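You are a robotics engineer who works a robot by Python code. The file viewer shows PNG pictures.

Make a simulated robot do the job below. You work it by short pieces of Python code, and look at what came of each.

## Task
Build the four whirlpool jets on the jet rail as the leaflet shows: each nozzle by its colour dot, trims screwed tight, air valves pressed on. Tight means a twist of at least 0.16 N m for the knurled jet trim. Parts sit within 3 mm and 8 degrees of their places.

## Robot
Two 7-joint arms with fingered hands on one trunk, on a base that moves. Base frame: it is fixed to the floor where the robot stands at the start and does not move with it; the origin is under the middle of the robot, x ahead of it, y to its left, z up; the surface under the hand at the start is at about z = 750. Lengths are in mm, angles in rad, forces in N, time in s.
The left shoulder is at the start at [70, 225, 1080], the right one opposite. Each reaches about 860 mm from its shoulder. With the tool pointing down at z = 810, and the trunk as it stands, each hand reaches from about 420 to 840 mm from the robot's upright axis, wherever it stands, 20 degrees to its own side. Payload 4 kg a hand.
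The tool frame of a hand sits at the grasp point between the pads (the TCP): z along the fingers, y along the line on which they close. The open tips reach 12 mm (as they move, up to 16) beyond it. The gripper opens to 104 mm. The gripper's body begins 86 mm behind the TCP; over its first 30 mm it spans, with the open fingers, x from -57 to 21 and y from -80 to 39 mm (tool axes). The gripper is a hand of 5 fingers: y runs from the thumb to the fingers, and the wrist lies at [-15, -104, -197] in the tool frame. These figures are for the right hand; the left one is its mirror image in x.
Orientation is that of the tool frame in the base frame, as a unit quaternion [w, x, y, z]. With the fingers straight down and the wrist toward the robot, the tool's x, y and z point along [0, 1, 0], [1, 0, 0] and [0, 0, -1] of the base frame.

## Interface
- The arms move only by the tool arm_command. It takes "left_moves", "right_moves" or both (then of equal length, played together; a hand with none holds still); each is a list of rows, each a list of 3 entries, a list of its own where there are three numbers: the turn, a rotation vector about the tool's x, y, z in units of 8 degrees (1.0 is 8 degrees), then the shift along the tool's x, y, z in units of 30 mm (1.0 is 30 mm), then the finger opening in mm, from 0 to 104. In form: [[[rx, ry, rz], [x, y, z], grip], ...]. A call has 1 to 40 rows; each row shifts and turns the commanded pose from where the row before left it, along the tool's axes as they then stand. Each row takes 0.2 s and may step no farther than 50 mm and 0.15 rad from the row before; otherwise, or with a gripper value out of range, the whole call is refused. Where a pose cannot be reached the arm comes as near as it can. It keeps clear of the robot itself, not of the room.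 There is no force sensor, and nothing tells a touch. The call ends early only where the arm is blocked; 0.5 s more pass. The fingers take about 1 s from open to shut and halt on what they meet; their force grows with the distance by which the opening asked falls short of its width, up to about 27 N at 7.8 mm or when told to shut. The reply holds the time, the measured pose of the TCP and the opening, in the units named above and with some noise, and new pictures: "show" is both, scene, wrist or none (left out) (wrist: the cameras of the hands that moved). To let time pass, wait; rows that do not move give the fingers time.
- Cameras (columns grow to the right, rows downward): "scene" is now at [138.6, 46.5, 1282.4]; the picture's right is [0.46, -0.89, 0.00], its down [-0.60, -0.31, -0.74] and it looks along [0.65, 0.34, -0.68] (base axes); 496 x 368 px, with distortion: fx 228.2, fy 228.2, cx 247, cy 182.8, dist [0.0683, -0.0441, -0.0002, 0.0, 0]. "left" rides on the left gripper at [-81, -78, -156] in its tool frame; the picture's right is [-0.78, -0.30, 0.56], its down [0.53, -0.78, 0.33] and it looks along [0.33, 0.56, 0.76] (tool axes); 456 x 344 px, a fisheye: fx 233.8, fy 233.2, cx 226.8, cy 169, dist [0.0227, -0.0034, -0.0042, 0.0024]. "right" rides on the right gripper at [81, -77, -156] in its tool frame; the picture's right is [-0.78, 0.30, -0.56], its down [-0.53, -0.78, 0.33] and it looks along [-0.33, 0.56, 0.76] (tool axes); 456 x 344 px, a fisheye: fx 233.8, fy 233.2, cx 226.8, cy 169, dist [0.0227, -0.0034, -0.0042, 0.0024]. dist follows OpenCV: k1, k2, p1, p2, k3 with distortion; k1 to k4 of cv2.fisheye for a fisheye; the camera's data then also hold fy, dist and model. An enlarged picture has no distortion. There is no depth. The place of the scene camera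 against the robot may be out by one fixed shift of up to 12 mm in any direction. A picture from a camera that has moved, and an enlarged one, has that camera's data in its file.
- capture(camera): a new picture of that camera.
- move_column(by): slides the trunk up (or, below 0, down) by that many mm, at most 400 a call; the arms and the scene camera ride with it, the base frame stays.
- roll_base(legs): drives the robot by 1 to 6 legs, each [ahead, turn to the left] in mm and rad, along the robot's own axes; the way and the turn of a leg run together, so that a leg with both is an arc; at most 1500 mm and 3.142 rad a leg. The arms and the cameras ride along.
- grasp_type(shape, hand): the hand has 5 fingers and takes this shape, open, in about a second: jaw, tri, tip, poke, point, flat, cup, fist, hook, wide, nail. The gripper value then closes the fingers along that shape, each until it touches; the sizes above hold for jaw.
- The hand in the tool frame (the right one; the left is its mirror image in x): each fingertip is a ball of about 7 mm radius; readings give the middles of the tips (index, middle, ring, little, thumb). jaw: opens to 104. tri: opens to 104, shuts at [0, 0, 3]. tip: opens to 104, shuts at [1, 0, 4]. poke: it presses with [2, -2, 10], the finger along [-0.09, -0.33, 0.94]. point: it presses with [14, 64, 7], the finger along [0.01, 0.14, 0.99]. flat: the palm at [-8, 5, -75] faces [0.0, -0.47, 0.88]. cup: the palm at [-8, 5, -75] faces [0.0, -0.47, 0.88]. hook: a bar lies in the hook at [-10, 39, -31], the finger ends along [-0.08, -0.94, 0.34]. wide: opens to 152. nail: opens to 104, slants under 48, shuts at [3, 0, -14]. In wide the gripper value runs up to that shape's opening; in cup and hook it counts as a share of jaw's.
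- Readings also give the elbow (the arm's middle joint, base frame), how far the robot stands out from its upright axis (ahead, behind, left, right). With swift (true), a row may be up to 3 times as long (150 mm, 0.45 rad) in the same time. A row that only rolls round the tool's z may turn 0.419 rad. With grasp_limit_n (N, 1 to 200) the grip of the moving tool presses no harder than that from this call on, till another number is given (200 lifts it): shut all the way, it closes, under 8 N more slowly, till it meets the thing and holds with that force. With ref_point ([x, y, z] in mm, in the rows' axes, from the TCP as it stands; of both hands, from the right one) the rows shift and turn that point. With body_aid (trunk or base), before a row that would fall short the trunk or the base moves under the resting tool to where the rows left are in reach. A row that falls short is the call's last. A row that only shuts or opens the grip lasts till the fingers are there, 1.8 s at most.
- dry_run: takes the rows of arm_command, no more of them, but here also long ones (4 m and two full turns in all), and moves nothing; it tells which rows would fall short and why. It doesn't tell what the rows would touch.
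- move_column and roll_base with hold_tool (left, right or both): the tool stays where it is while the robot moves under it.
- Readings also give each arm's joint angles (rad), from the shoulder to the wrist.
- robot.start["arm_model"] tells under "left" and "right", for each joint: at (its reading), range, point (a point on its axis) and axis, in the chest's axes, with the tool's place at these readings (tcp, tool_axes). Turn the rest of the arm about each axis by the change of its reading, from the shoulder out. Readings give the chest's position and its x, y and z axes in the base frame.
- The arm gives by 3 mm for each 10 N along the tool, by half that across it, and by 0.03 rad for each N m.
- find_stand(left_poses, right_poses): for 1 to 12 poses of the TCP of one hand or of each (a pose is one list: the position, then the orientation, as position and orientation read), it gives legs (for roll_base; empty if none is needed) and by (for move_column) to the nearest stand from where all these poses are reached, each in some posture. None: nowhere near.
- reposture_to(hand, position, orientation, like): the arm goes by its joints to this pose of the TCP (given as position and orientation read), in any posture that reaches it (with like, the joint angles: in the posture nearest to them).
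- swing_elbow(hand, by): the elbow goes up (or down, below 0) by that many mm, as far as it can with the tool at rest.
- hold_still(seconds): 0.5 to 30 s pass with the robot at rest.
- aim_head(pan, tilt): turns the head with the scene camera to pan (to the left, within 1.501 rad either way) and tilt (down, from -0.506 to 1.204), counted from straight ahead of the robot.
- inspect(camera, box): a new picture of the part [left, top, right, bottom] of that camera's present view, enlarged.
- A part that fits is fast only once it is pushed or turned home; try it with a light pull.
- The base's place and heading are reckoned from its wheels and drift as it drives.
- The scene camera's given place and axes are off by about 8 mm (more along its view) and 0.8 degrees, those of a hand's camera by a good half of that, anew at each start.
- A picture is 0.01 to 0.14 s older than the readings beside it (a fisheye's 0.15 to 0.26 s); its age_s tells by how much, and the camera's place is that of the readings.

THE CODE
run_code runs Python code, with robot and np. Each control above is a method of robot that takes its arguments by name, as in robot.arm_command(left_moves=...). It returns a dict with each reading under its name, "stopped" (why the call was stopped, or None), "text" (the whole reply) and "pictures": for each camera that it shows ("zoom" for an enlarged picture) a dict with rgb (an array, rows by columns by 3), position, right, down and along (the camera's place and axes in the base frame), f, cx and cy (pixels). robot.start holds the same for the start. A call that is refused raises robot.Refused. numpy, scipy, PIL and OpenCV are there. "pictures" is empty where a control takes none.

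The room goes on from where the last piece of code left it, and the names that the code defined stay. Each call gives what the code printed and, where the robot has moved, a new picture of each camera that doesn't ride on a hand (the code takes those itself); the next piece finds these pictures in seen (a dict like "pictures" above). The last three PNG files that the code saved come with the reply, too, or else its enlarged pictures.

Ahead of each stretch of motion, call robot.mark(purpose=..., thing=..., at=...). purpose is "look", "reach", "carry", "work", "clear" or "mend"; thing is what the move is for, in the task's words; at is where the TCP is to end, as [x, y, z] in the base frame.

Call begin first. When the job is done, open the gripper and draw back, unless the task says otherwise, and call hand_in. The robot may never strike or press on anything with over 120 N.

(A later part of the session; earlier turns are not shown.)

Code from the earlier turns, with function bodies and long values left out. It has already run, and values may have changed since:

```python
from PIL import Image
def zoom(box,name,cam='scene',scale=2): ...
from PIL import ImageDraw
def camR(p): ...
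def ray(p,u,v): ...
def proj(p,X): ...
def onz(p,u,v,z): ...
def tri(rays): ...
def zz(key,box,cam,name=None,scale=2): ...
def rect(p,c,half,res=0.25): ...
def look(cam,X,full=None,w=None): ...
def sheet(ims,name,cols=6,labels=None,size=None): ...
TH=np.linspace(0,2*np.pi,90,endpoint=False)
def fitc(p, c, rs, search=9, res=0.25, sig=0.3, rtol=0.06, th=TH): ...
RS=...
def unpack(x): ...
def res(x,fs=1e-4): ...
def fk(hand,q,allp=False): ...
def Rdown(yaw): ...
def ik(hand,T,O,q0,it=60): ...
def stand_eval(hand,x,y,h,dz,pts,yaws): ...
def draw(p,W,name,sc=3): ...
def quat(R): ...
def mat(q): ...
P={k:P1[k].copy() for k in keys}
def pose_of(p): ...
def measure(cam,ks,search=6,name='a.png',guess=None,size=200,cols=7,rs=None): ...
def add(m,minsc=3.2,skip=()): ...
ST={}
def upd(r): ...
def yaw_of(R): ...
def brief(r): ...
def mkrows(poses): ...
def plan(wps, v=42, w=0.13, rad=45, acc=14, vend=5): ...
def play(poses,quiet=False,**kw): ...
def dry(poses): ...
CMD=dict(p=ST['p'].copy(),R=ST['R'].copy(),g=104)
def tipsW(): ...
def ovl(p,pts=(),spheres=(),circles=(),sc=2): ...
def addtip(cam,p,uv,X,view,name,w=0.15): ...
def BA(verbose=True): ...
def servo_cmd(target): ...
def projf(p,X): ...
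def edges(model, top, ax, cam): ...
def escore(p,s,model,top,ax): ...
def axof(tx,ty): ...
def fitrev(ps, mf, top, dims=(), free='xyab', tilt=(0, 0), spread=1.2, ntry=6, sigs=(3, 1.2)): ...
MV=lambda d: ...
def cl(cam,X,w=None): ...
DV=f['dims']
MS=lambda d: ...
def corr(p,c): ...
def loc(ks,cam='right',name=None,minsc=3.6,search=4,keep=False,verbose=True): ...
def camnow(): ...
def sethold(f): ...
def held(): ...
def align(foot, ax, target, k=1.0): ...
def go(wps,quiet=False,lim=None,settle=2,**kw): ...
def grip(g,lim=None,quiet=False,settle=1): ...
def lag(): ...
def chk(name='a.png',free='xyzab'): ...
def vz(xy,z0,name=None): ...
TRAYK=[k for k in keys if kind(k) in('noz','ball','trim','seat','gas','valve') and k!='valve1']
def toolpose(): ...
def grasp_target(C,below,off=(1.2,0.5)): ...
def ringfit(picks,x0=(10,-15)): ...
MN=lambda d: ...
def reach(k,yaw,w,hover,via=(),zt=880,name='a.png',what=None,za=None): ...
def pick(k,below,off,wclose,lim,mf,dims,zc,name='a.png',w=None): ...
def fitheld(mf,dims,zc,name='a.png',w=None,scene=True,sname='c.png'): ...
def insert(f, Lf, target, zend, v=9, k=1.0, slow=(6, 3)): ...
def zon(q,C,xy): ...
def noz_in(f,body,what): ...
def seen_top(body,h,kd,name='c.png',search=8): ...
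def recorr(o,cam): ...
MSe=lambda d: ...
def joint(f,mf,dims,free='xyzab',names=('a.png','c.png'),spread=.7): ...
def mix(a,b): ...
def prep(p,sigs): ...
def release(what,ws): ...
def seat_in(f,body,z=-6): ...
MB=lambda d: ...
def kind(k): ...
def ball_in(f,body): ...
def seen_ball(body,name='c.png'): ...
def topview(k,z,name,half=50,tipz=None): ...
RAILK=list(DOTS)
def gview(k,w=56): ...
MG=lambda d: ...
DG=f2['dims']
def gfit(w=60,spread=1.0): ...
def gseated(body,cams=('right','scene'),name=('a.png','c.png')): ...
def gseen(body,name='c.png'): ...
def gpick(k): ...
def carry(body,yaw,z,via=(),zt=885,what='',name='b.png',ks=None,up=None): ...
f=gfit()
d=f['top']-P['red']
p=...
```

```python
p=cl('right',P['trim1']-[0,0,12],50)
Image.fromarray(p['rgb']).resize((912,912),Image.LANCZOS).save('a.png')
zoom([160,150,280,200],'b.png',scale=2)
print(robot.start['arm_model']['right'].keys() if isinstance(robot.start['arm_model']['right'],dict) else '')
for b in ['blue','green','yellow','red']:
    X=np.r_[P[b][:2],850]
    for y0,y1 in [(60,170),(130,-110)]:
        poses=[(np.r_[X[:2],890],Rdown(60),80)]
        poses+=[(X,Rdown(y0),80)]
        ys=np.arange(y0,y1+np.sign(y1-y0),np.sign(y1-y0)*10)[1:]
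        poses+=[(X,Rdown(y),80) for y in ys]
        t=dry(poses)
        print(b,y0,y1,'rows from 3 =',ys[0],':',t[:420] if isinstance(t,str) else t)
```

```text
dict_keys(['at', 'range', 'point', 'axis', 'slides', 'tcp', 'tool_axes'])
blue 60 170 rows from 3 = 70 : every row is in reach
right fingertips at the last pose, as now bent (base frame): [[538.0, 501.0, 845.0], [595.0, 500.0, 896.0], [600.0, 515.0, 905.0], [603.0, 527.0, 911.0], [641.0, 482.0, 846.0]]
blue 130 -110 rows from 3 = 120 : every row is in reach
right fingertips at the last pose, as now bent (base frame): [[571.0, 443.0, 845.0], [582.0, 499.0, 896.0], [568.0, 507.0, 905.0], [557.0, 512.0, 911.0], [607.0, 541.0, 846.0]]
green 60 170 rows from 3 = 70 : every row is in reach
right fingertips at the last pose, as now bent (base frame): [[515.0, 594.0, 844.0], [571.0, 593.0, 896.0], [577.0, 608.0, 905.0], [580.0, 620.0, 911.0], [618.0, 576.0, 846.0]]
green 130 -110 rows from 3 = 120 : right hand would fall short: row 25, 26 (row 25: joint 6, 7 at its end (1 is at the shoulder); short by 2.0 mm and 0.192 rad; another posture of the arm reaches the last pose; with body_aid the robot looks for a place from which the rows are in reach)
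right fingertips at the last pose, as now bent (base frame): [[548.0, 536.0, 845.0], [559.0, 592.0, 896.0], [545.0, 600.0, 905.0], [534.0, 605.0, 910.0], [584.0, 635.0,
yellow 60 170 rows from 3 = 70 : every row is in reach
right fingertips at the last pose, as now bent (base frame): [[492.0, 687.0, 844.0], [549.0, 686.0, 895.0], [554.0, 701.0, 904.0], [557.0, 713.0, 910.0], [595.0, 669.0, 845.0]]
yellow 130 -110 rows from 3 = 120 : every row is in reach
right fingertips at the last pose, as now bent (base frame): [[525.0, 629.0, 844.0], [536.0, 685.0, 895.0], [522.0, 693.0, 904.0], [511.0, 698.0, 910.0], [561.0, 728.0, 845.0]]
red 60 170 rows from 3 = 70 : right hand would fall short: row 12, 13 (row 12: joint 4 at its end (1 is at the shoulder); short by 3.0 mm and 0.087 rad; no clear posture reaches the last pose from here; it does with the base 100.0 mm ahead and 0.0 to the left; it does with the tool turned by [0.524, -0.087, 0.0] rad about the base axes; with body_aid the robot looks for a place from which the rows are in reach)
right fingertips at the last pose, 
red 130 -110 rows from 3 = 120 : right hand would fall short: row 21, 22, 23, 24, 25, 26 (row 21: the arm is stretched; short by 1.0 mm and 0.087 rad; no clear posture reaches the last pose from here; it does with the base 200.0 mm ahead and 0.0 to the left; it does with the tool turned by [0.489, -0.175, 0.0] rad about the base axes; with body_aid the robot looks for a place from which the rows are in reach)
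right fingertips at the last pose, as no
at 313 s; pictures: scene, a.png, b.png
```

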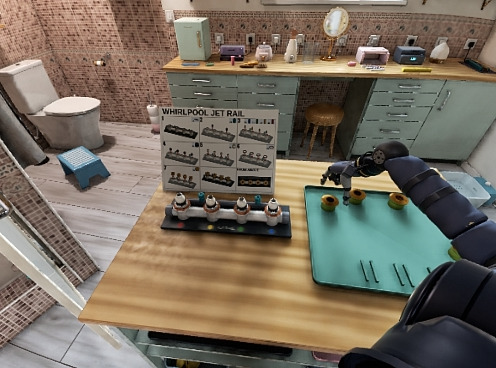

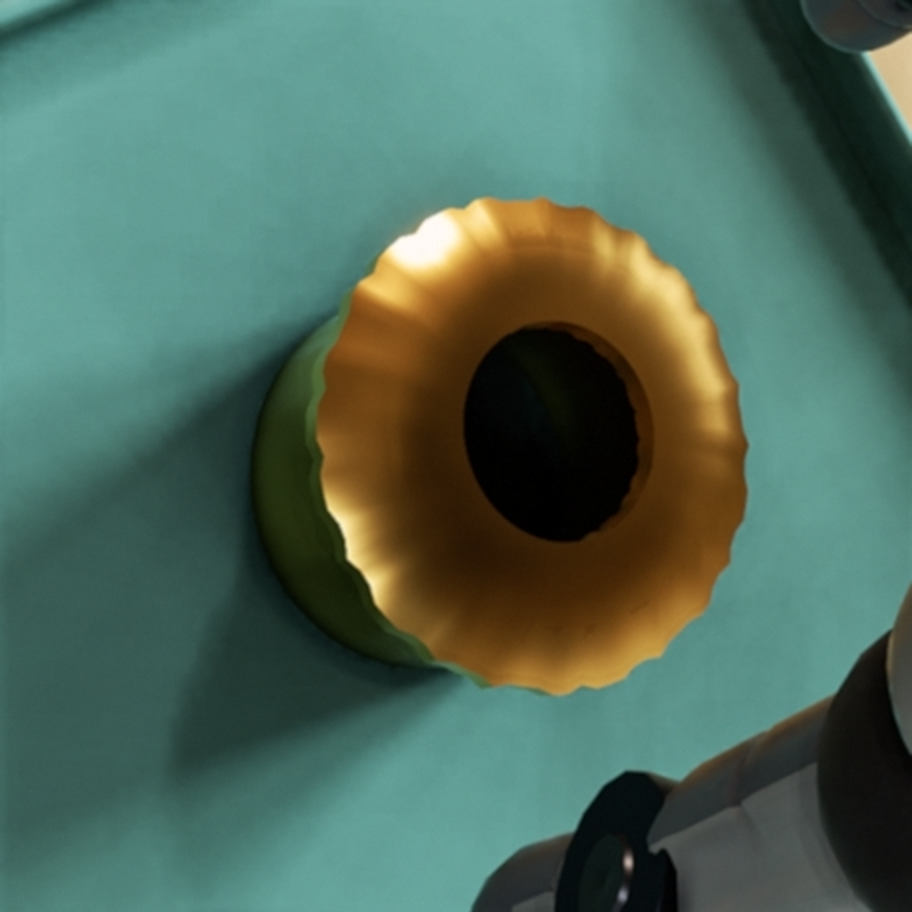

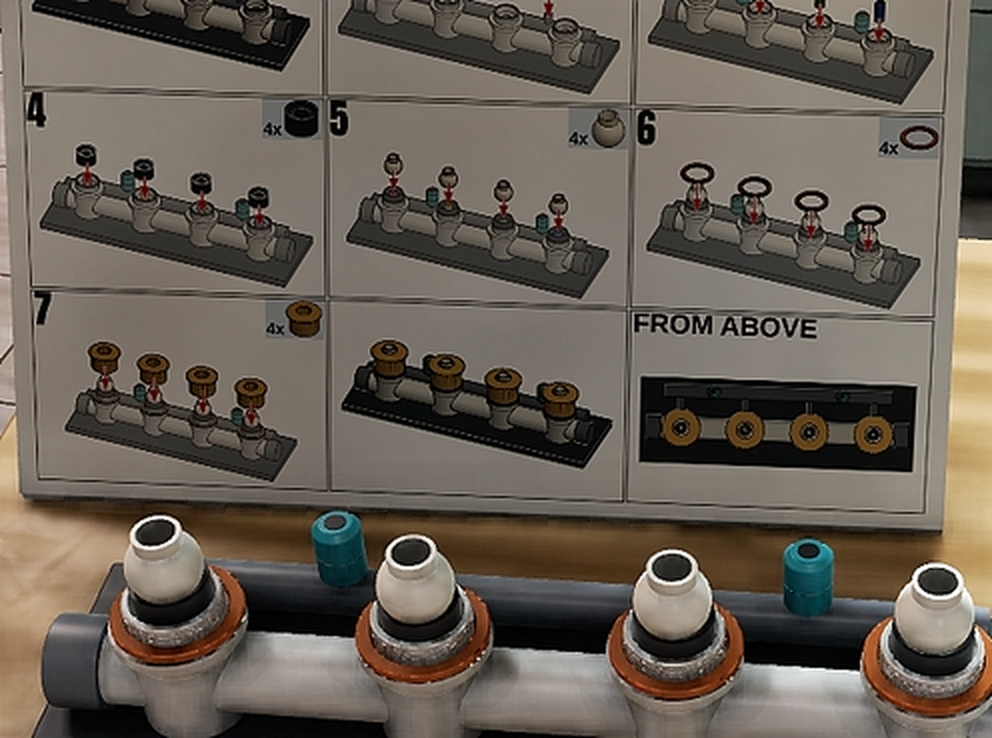

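```python
loc(TRAYK,cam='scene')
ims=[]
for k in ['trim1','trim2','trim3']:
    p=cl('scene',P[k]-[0,0,15],42)
    ims.append(Image.fromarray(p['rgb']).resize((600,int(600*p['rgb'].shape[0]/p['rgb'].shape[1])),Image.LANCZOS))
p=cl('right',P['trim3']-[0,0,15],45)
ims.append(Image.fromarray(p['rgb']).resize((600,int(600*p['rgb'].shape[0]/p['rgb'].shape[1])),Image.LANCZOS))
sheet(ims,'a.png',cols=2,size=600)
print(MG([25,19.6,3.2]) if callable(MG) else MG, DG, MV(DV) if callable(MV) else MV)
print(RS)
```

```text
loc scene [-0.01  0.07  0.  ] [ 0.7 -0.9 -1.4] {'trim1': 0.06, 'trim2': 0.1, 'trim3': 0.04}
[('c', 25, -0.5, 'far', 50), ('c', 25, -3.2, 'near', 50), ('c', 19.6, -0.5, 'near', 50), ('c', 19.6, -3.2, 'far', 50), ('c', 24.5, 0, 'near', 25), ('c', 20.1, 0, 'far', 25)] [25.226 19.604  3.209] [('c', 4.5, 0, 'all'), ('c', np.float64(10.048284445874366), np.float64(-27.381010781078928), 'near'), ('c', np.float64(10.048284445874366), np.float64(-15.61343799290454), 'near'), ('l', np.float64(10.048284445874366), np.float64(-3.5476347965232495), np.float64(-27.381010781078928)), ('c', np.float64(10.048284445874366), np.float64(-3.5476347965232495), 'far')]
{'noz': [(2.8, 1)], 'ball': [(7.4, 1), (9.3, -1)], 'trim': [(12.7, 1)], 'seat': [(15.3, 0)], 'gas': [(25.6, 0), (19.8, 0)], 'valve': [(4.5, 1)], 'body': [(16.3, 1), (18.6, -1)], 'dot': [(9.05, 0)], 'stub': [(4.35, -1)], 'pnoz': [(2.8, 1)]}
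at 313 s; pictures: a.png
```

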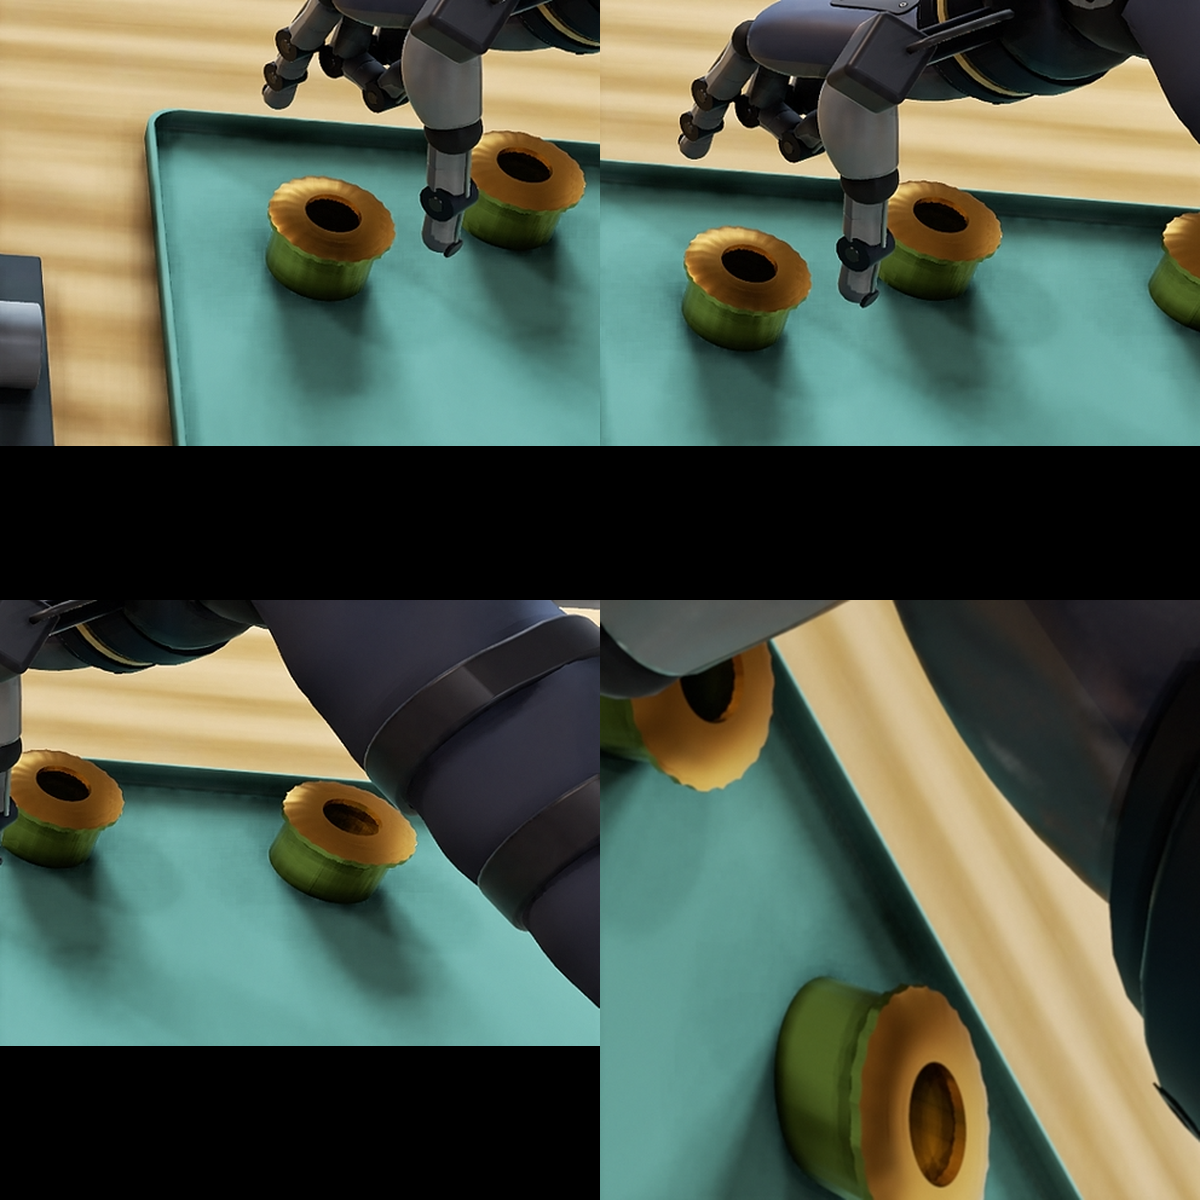

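```python
def MT(d):
    rh,R,h1,h2,rs,H=d
    return [('c',rh,0,'all',40),('c',R,h1,'all',70),('c',R,h2,'near',30),('c',rs,H,'near',40)]
DT=[12.7,28.6,-3,-6,23.5,-35]
outs=[]
for k in ['trim1','trim3']:
    loc(TRAYK,verbose=False); p1=cl('right',P[k]-[0,0,12],45)
    loc(TRAYK,cam='scene',verbose=False); p2=cl('scene',P[k]-[0,0,15],42)
    f=fitrev([p1,p2],MT,P[k],dims=DT,free='xyzd',spread=0.6,ntry=5)
    print(k,f['top'],f['dims'],f['sc'],[kk for kk in f])
    outs.append(f)
f=outs[0]
f['im'].save('a.png') if 'im' in f else None
outs[1]['im'].save('b.png') if 'im' in f else None
```

```text
Traceback (most recent call last):
  File "code109", line 9, in <module>
    f=fitrev([p1,p2],MT,P[k],dims=DT,free='xyzd',spread=0.6,ntry=5)
  File "code27", line 34, in fitrev
    x0=np.r_[top,np.array(tilt)*25,dims];idx=['xyzab0123456789'.index(c) for c in free]
                                              ~~~~~~~~~~~~~~~~~~~~~~~^^^
ValueError: substring not found
at 313 s; pictures: 2210_zoom.png, 2211_zoom.png, 2213_zoom.png
```

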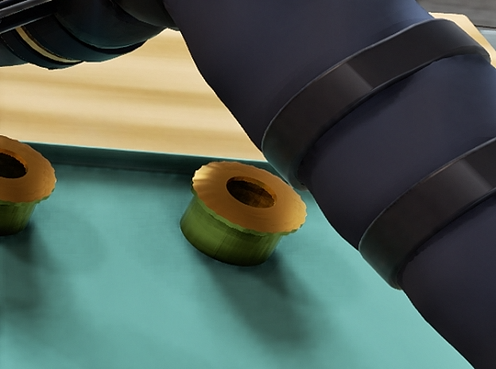

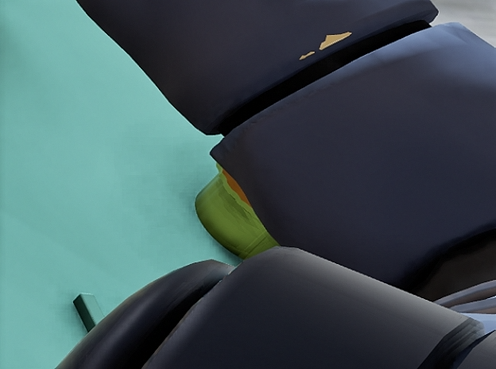

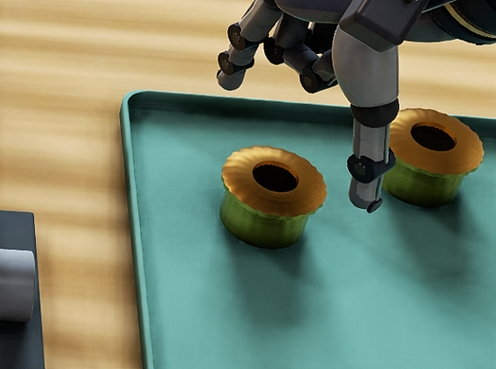

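```python
outs=[]
for k in ['trim1','trim3']:
    loc(TRAYK,verbose=False); p1=cl('right',P[k]-[0,0,12],45)
    loc(TRAYK,cam='scene',verbose=False); p2=cl('scene',P[k]-[0,0,15],42)
    f=fitrev([p1,p2],MT,P[k],dims=DT,free='xyz012345',spread=0.6,ntry=5)
    print(k,f['top'],f['dims'],f['sc'],[kk for kk in f])
    outs.append(f)
for f,n in zip(outs,['a.png','b.png']):
    for kk in f:
        if isinstance(f[kk],Image.Image): f[kk].save(n)
```

```text
trim1 [722.215 326.241 789.305] [ 11.91   28.567  -1.661  -1.615  23.352 -34.336] 2.5821958464194665 ['top', 'ax', 'dims', 'sc', 'ims', 'tilt']
trim3 [806.885 109.661 790.851] [ 12.669  28.638  -3.149  -3.239  23.811 -35.336] 2.7314953141291634 ['top', 'ax', 'dims', 'sc', 'ims', 'tilt']
at 313 s; pictures: 2240_zoom.png, 2241_zoom.png, 2243_zoom.png
```

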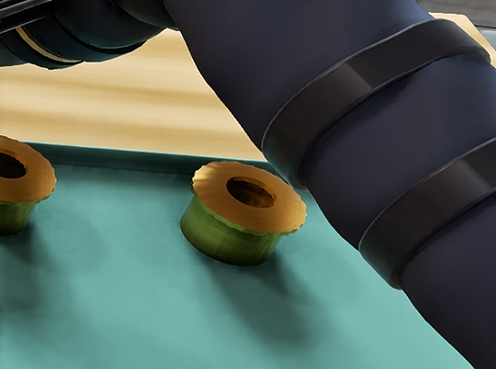

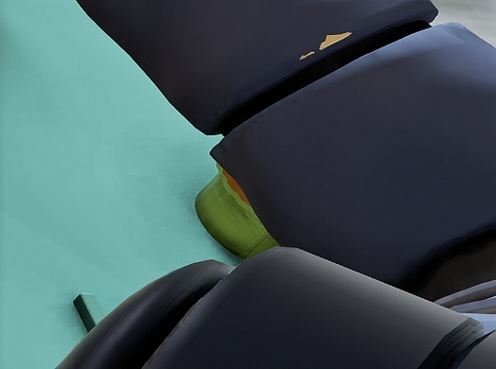

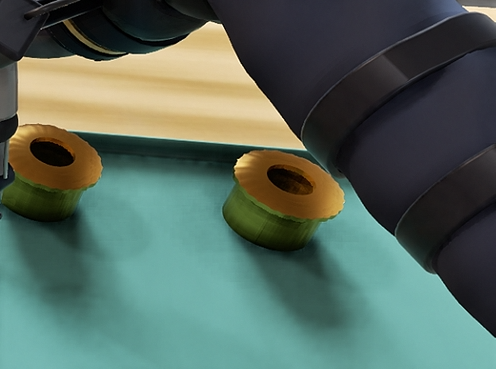

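```python
def MT(d):
    rh,R,h1,h2,rs,H=d
    return [('c',rh,0,'all',40),('c',R,h1,'all',70),('c',rs,H,'near',40)]
DT=[12.7,28.6,-3.1,-6,23.6,-35.2]
k='trim3'
loc(TRAYK,verbose=False); p1=cl('right',P[k]-[0,0,12],38)
cs=[(P[k]+[0,0,h],r) for r,h in [(28.6,-3.1),(28.6,-6.1),(23.6,-35.2),(23.6,-12)]]
im=Image.fromarray(p1['rgb']).resize((912,912),Image.LANCZOS); d=ImageDraw.Draw(im)
for (c,r),col in zip(cs,['magenta','cyan','yellow','white']):
    X=c+np.c_[r*np.cos(TH),r*np.sin(TH),0*TH]
    uv=np.array(projf(p1,X)); 
    if uv.shape[0]==2: uv=uv.T
    for u,v in uv[::2]: d.ellipse([2*u-0.5,2*v-0.5,2*u+1.5,2*v+1.5],fill=col)
im.save('a.png')
print(robot.start['arm_model']['right']['range'])
```

```text
Traceback (most recent call last):
  File "code111", line 11, in <module>
    uv=np.array(projf(p1,X));
                ~~~~~^^^^^^
  File "code27", line 3, in projf
    c=(X-p['position'])@p['_R'];return np.c_[c[:,0]/c[:,2]*p['f']+p['cx'],c[:,1]/c[:,2]*p['f']+p['cy']]
                        ~^^^^^^
KeyError: '_R'
at 313 s; pictures: 2247_zoom.png, 2248_zoom.png, 2250_zoom.png
```

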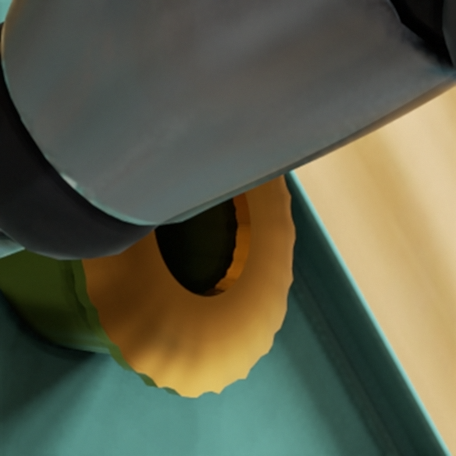

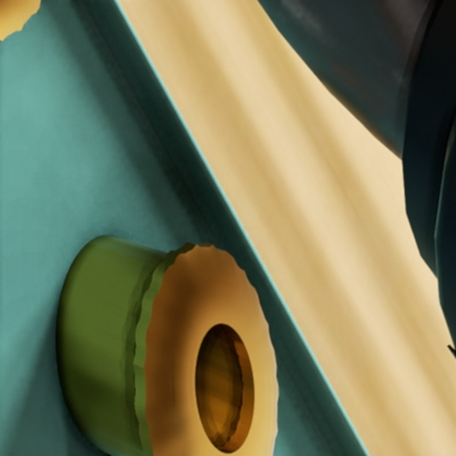

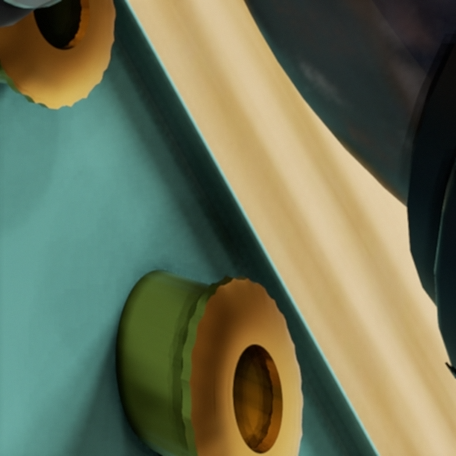

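```python
prep(p1)
im=Image.fromarray(p1['rgb']).resize((1368,1368),Image.LANCZOS); d=ImageDraw.Draw(im)
for (c,r),col in zip(cs,['magenta','cyan','yellow','white']):
    X=c+np.c_[r*np.cos(TH),r*np.sin(TH),0*TH]
    uv=projf(p1,X)
    for u,v in uv[::2]: d.ellipse([3*u,3*v,3*u+2,3*v+2],fill=col)
im.crop((300,750,1000,1368)).resize((1050,927),Image.LANCZOS).save('a.png')
print(robot.start['arm_model']['right']['range'])
```

```text
Traceback (most recent call last):
  File "code112", line 1, in <module>
    prep(p1)
    ~~~~^^^^
TypeError: prep() missing 1 required positional argument: 'sigs'
at 313 s; pictures: none, as the robot has not moved
```

```python
def pj(p,X):
    R=np.c_[p['right'],p['down'],p['along']]
    c=(np.atleast_2d(X)-p['position'])@R
    return np.c_[c[:,0]/c[:,2]*p['f']+p['cx'],c[:,1]/c[:,2]*p['f']+p['cy']]
im=Image.fromarray(p1['rgb']).resize((1368,1368),Image.LANCZOS); d=ImageDraw.Draw(im)
for (c,r),col in zip(cs,['magenta','cyan','yellow','white']):
    X=c+np.c_[r*np.cos(TH),r*np.sin(TH),0*TH]
    uv=pj(p1,X)
    for u,v in uv[::2]: d.ellipse([3*u,3*v,3*u+2,3*v+2],fill=col)
im.crop((300,750,1000,1368)).resize((1050,927),Image.LANCZOS).save('a.png')
print(robot.start['arm_model']['right']['range'])
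```

```text
[[-1.15192, 2.96706], [-0.40143, 2.56563], [-2.56563, 2.56563], [0.03491, 2.51327], [-2.86234, 2.86234], [-2.00713, 2.00713], [-3.00197, 3.00197]]
at 313 s; pictures: a.png
```

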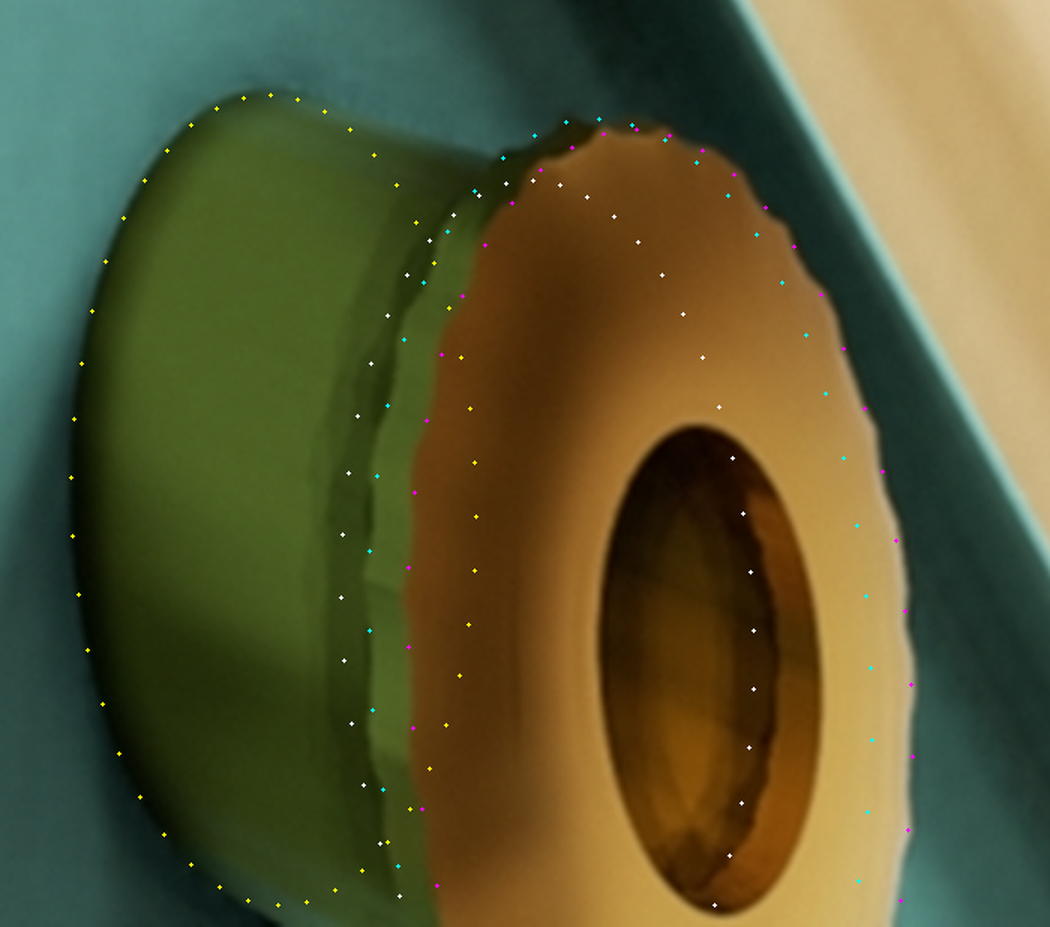

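```python
robot.mark(purpose='reach',thing='jet trim',at=[723,326,786])
r=robot.grasp_type(shape='tri',hand='right'); upd(r); CMD['g']=104
print(ST['tips'].round(1).tolist(), ST['w'], ST['p'])
loc(TRAYK); print(lag())
p=cl('right',P['trim1']+[0,0,20],85)
Image.fromarray(p['rgb']).resize((912,912),Image.LANCZOS).save('a.png')
zoom([305,140,395,215],'b.png',scale=2)
```

```text
[[8.8, 57.0, 3.9], [-8.9, 52.1, 3.9], [-25.2, -7.7, -56.1], [-36.5, -7.7, -62.4], [0.1, -59.8, 0.0]] 94.3 [723.8 322.  829.4]
loc right [ 0.27 -0.78 -0.22] [1.3 5.1 0.6] {'trim1': 0.03, 'trim3': 0.02}
[ 0.645 -0.246 -3.282]
at 315 s; pictures: scene, a.png, b.png
```

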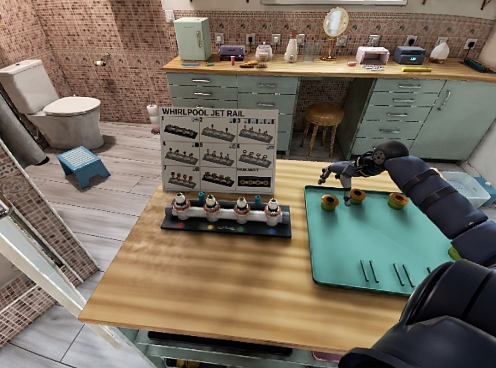

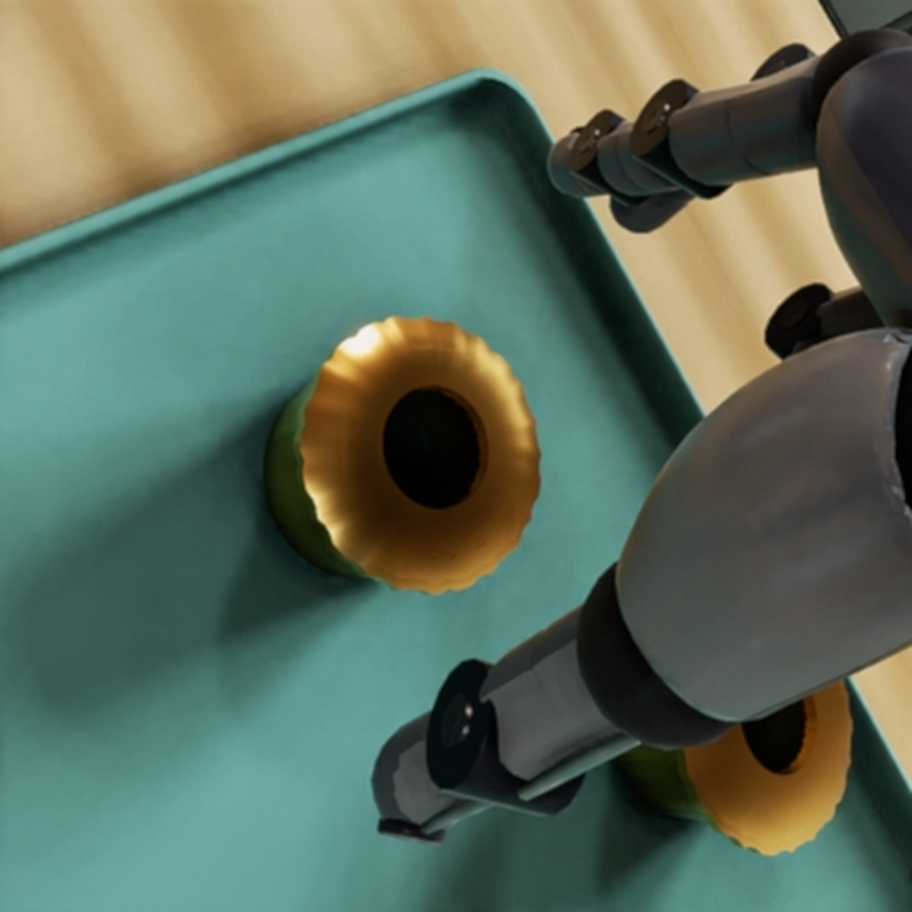

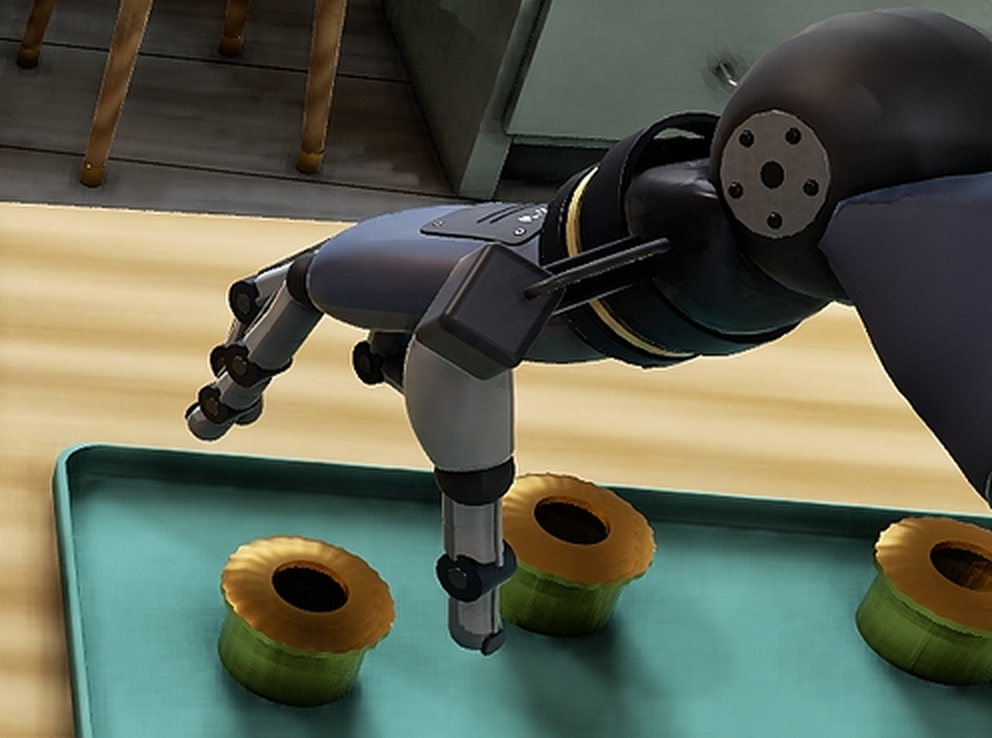

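```python
m=measure('right',['trim1'],name='tmp.jpg')
print(m if not isinstance(m,dict) else {k:{kk:vv for kk,vv in v.items() if kk in('c','sc','p','X','r')} if isinstance(v,dict) else v for k,v in m.items()})
print(CMD['p'],toolpose()[0] if isinstance(toolpose(),tuple) else toolpose())
C=P['trim1']
print(grasp_target(C,0,(0,0)),grasp_target(C,4,(0,0)),grasp_target(C,0,(1,0)),grasp_target(C,0,(0,1)))
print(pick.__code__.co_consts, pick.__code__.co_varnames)
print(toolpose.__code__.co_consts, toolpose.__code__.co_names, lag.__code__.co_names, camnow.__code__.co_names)
```

```text
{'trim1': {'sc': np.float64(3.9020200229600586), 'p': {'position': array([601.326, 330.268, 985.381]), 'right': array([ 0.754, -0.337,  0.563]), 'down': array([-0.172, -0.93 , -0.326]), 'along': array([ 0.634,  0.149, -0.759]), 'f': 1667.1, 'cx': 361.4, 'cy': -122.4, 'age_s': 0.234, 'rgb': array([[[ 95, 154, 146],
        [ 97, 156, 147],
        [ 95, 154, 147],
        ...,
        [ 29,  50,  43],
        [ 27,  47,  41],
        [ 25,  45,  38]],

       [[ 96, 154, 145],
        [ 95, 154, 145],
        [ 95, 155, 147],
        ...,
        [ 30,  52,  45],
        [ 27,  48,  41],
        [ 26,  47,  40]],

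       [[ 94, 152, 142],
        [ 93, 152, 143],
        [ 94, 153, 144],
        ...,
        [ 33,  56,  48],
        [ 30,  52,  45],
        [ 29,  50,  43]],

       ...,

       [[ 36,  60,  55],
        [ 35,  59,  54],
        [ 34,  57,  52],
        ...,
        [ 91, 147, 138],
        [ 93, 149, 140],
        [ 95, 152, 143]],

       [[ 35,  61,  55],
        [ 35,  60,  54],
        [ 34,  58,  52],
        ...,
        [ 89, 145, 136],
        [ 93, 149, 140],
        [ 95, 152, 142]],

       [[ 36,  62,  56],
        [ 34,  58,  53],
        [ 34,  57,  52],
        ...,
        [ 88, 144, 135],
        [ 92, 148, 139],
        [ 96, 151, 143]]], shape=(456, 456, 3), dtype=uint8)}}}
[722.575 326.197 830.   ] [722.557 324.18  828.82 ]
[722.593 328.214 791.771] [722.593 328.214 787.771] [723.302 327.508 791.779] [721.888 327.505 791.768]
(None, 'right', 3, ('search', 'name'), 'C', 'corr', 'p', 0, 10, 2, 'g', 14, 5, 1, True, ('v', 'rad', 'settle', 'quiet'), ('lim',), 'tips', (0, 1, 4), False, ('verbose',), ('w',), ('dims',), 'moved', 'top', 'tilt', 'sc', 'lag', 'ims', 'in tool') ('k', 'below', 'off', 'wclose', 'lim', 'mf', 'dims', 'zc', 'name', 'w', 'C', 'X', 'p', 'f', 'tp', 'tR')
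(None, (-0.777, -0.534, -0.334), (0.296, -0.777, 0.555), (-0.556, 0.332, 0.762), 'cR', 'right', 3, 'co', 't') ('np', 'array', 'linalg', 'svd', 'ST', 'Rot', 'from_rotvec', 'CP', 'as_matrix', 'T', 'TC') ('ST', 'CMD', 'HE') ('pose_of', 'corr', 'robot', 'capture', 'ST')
at 318 s; pictures: 2262_zoom.png
```

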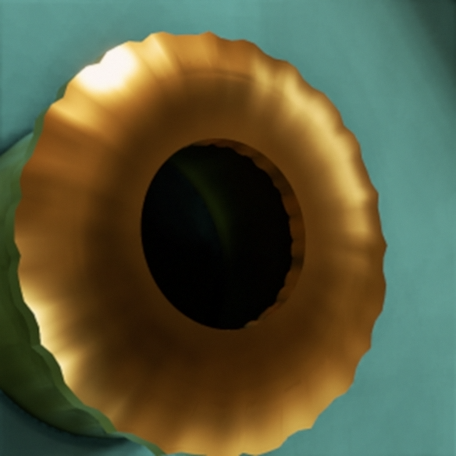

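```python
f=pick('trim1',3.2,(0.3,0.5),72,10,MT,DT,-12,name='a.png',w=50)
zoom([305,160,375,225],'b.png',scale=2)
```

```text
corr [ -2.105   0.929 -41.428]
t=322.8 stop=None p=[721.3 324.3 787.7] err=[ 0.8 -2.8 -0.9] rerr=[-0.3  -0.12  0.18] yaw=45.2 w=50.2 elb=[397.9, 69.1, 973.6] q=[-0.309, 0.962, 0.483, 1.532, 1.094, -1.009, -0.185] chestz=1150.2
[[7.9, 30.7, 3.9], [-9.5, 32.6, 4.3], [1.3, -34.2, 3.4]]
moved [ 0.071 -1.239  0.   ] tilt [-0.451 -0.376] sc 1.64 lag [ 1.901  0.499 -2.944]
in tool [-0.485 -1.218 -3.24 ]
at 323 s; pictures: scene, a.png, b.png
```

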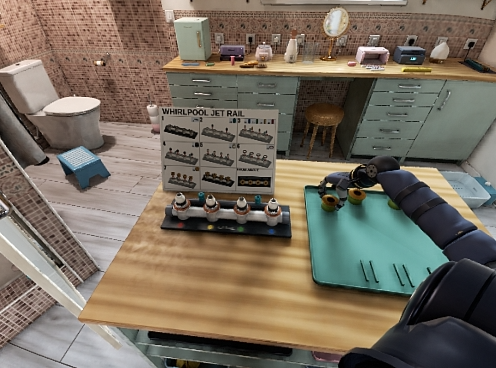

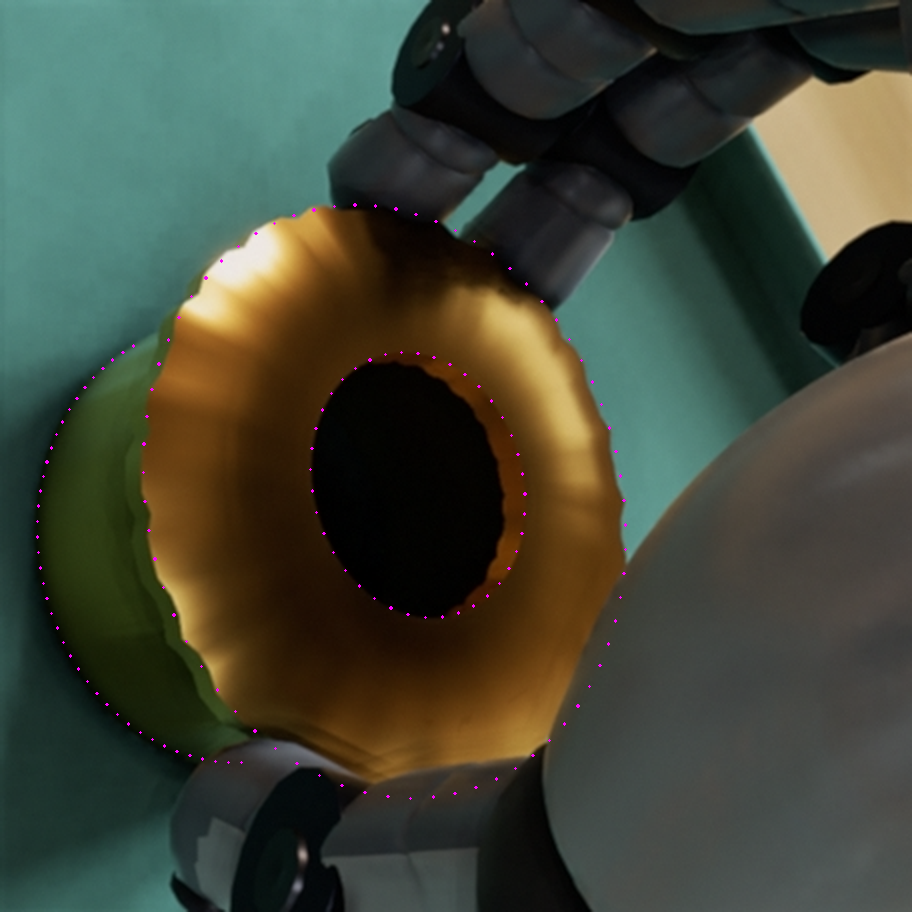

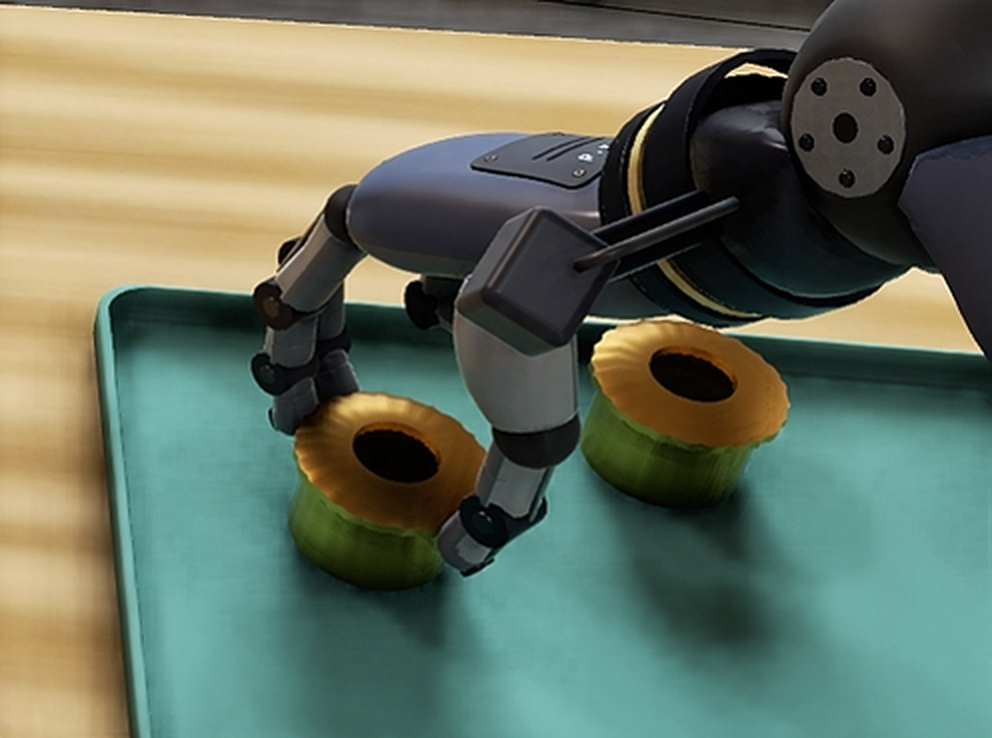

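```python
r=robot.inspect(camera='scene',box=[140,95,300,215])
pz=r['pictures']['zoom']
Image.fromarray(pz['rgb']).resize((pz['rgb'].shape[1]*2,pz['rgb'].shape[0]*2),Image.LANCZOS).save('a.png')
print(pz['rgb'].shape)
```

```text
(369, 496, 3)
at 323 s; pictures: a.png
```

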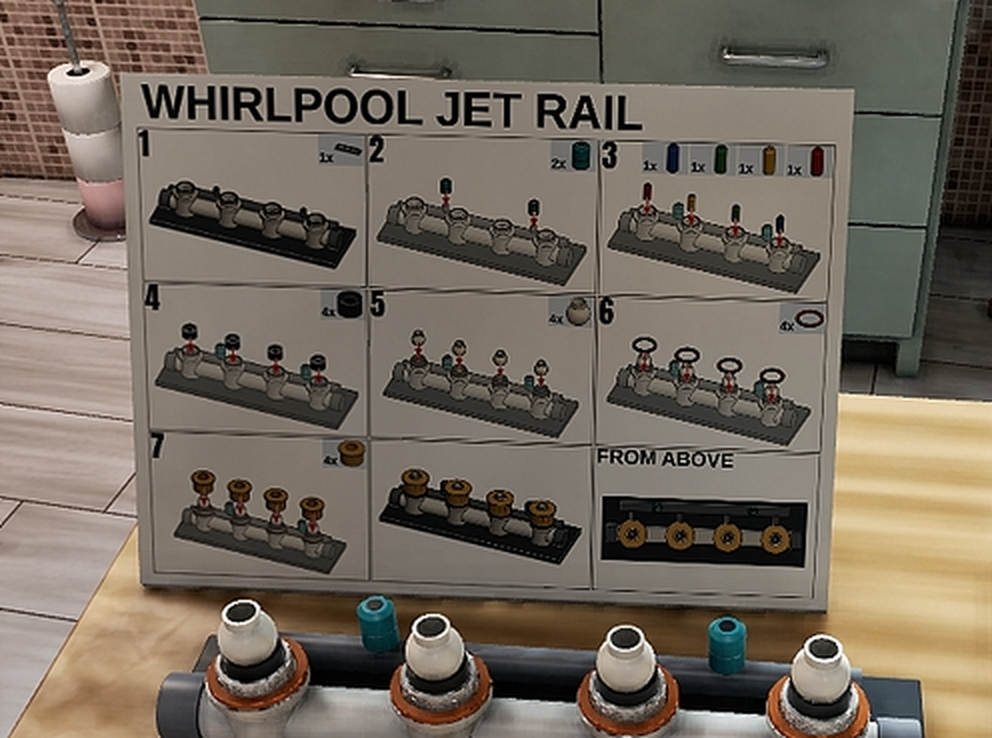

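```python
def ray_(p,u,v):
    d=np.array(p['along'])+np.array(p['right'])*(u-p['cx'])/p['f']+np.array(p['down'])*(v-p['cy'])/p['f']
    return np.array(p['position'],float),d/np.linalg.norm(d)
cs_={'bl':(141,585),'br':(827,609),'tl':(121,74),'tr':(854,90)}
rays={k:ray_(pz,u/2,v/2) for k,(u,v) in cs_.items()}
bl,br=[rays[k][0]+rays[k][1]*(756-rays[k][0][2])/rays[k][1][2] for k in('bl','br')]
e=(br-bl)/np.linalg.norm(br-bl)
tl=rays['tl'][0]+rays['tl'][1]*((bl-rays['tl'][0])@e)/(rays['tl'][1]@e)
tr=rays['tr'][0]+rays['tr'][1]*((br-rays['tr'][0])@e)/(rays['tr'][1]@e)
n=np.array([-e[1],e[0],0]); 
print(bl,br,tl,tr,np.linalg.norm(br-bl))
for b in ['blue','red']: print(b,[(X-P[b])@n for X in (bl,br,tl,tr)],[(X-P[b])@e for X in (bl,br)])
```

```text
[609.84  919.075 756.   ] [721.178 510.061 756.   ] [ 761.735  960.422 1016.161] [ 860.617  548.017 1021.464] 423.89701781698784
blue [np.float64(131.0210034277442), np.float64(131.0210034277442), np.float64(288.44257739646775), np.float64(275.53320518971674)] [np.float64(-404.7393288193221), np.float64(19.15768899766576)]
red [np.float64(124.08343825819415), np.float64(124.08343825819416), np.float64(281.5050122269177), np.float64(268.5956400201667)] [np.float64(-116.75815311677233), np.float64(307.13886470021555)]
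at 323 s; pictures: none, as the robot has not moved
```

```python
RAILK=['rdot','ydot','gdot','bdot']
carry('blue',160,896,via=[([660,415,893],95,None)],zt=898,what='jet trim',up=822,name='tmp.jpg')
def tfit(w=55,spread=0.8,scene=True,name='a.png',sname='c.png',free='xyzab'):
    top,ax=held()[:2]
    loc(RAILK,verbose=False); p1=cl('right',top-[0,0,22],w); ps=[p1]
    if scene:
        loc(RAILK,cam='scene',verbose=False); p2=cl('scene',top-[0,0,25],42); ps.append(p2)
    f=fitrev(ps,MT,top,dims=DT,free=free,tilt=(ax[0],ax[1]),spread=spread)
    foot=f['top']+f['ax']*DT[5]
    print('shift',f['top']-top,'top',f['top'],'foot',foot,'tilt',f['tilt'],round(f['sc'],2))
    f['ims'][0].save(name)
    if scene: f['ims'][1].save(sname)
    return f
print(held())
f=tfit(); print(P['blue'])
```

```text
t=327.5 stop=None p=[592.3 493.5 894.7] err=[ 0.4 -3.4 -1.3] rerr=[-0.06 -0.32  0.05] yaw=160.0 w=49.5 elb=[509.9, 225.3, 1046.9] q=[0.888, 1.012, -0.656, 1.257, 1.796, -1.852, -1.662] chestz=1152.7
loc right [ 1.02 -0.14  1.23] [0.9 3.8 1.7] {'ydot': 0.04, 'bdot': 0.07}
lag [-3.1   -1.148 -2.655]
(array([592.357, 495.213, 898.055]), array([ 0.011, -0.001,  1.   ]))
shift [ 0.129 -0.198  1.439] top [592.487 495.015 899.494] foot [590.944 494.896 864.328] tilt [2.511 0.195] 1.8
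[589.726 494.133 824.635]
at 328 s; pictures: scene, a.png, c.png
```

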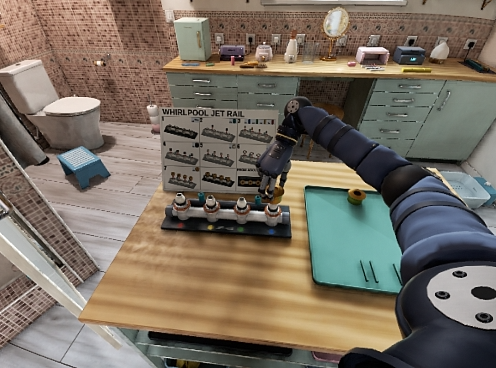

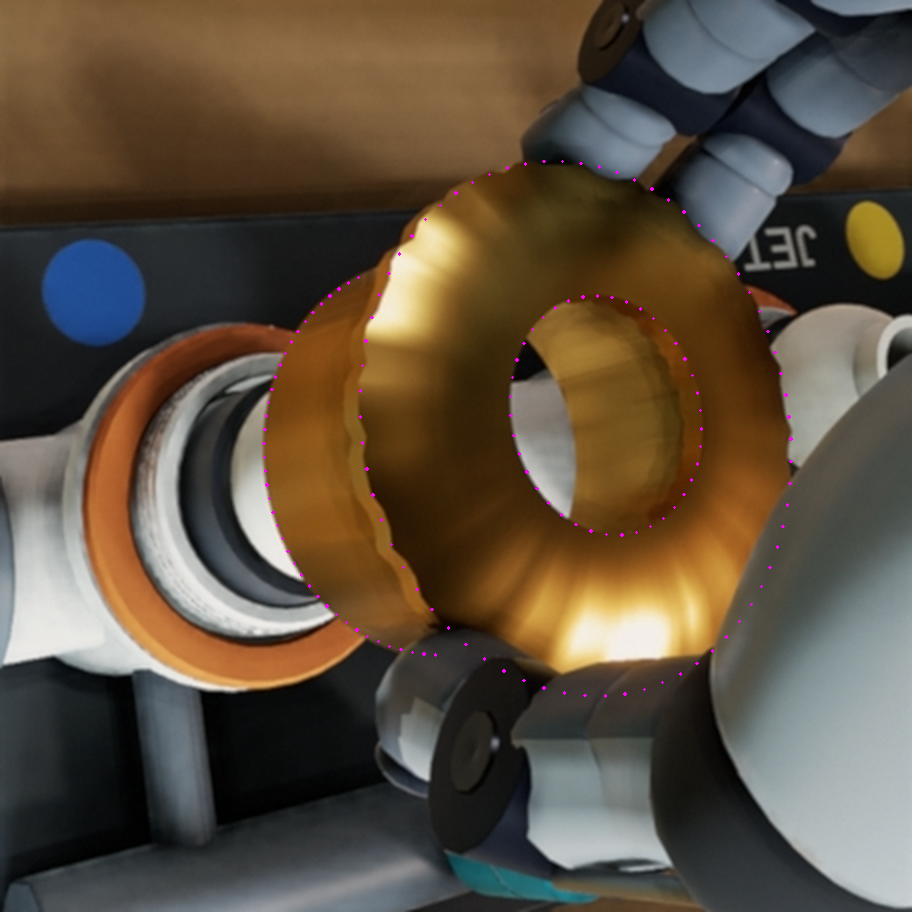

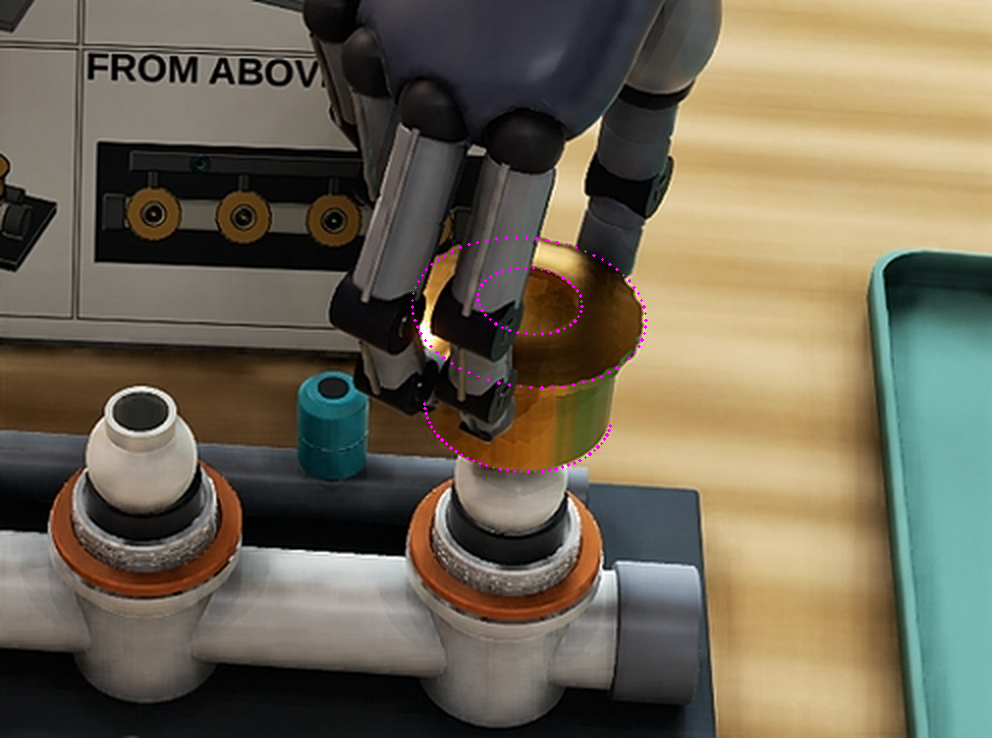

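```python
def MJ(d): return [('c',25.2,-8.9,'near',50),('c',26.6,-11.7,'near',20)] if False else [('c',25.0,-8.6,'near',60)]
def jfit(b,name='b.png'):
    loc(RAILK,verbose=False); p1=cl('right',P[b]-[0,0,3],42)
    g1=fitrev([p1],lambda d:[('c',25.2,-8.9,'near',50),('c',18.6,0,'near',30),('c',16.3,0,'near',30)],P[b],free='xy',spread=0.6)
    print('jet in hand cam',g1['top']-P[b],round(g1['sc'],2)); g1['ims'][0].save(name)
    return g1
g1=jfit('blue')
print(toolpose()[0]-CMD['p'])
```

```text
jet in hand cam [ 0.623 -1.075  0.   ] 2.43
[-0.826 -1.738 -1.189]
at 328 s; pictures: b.png
```

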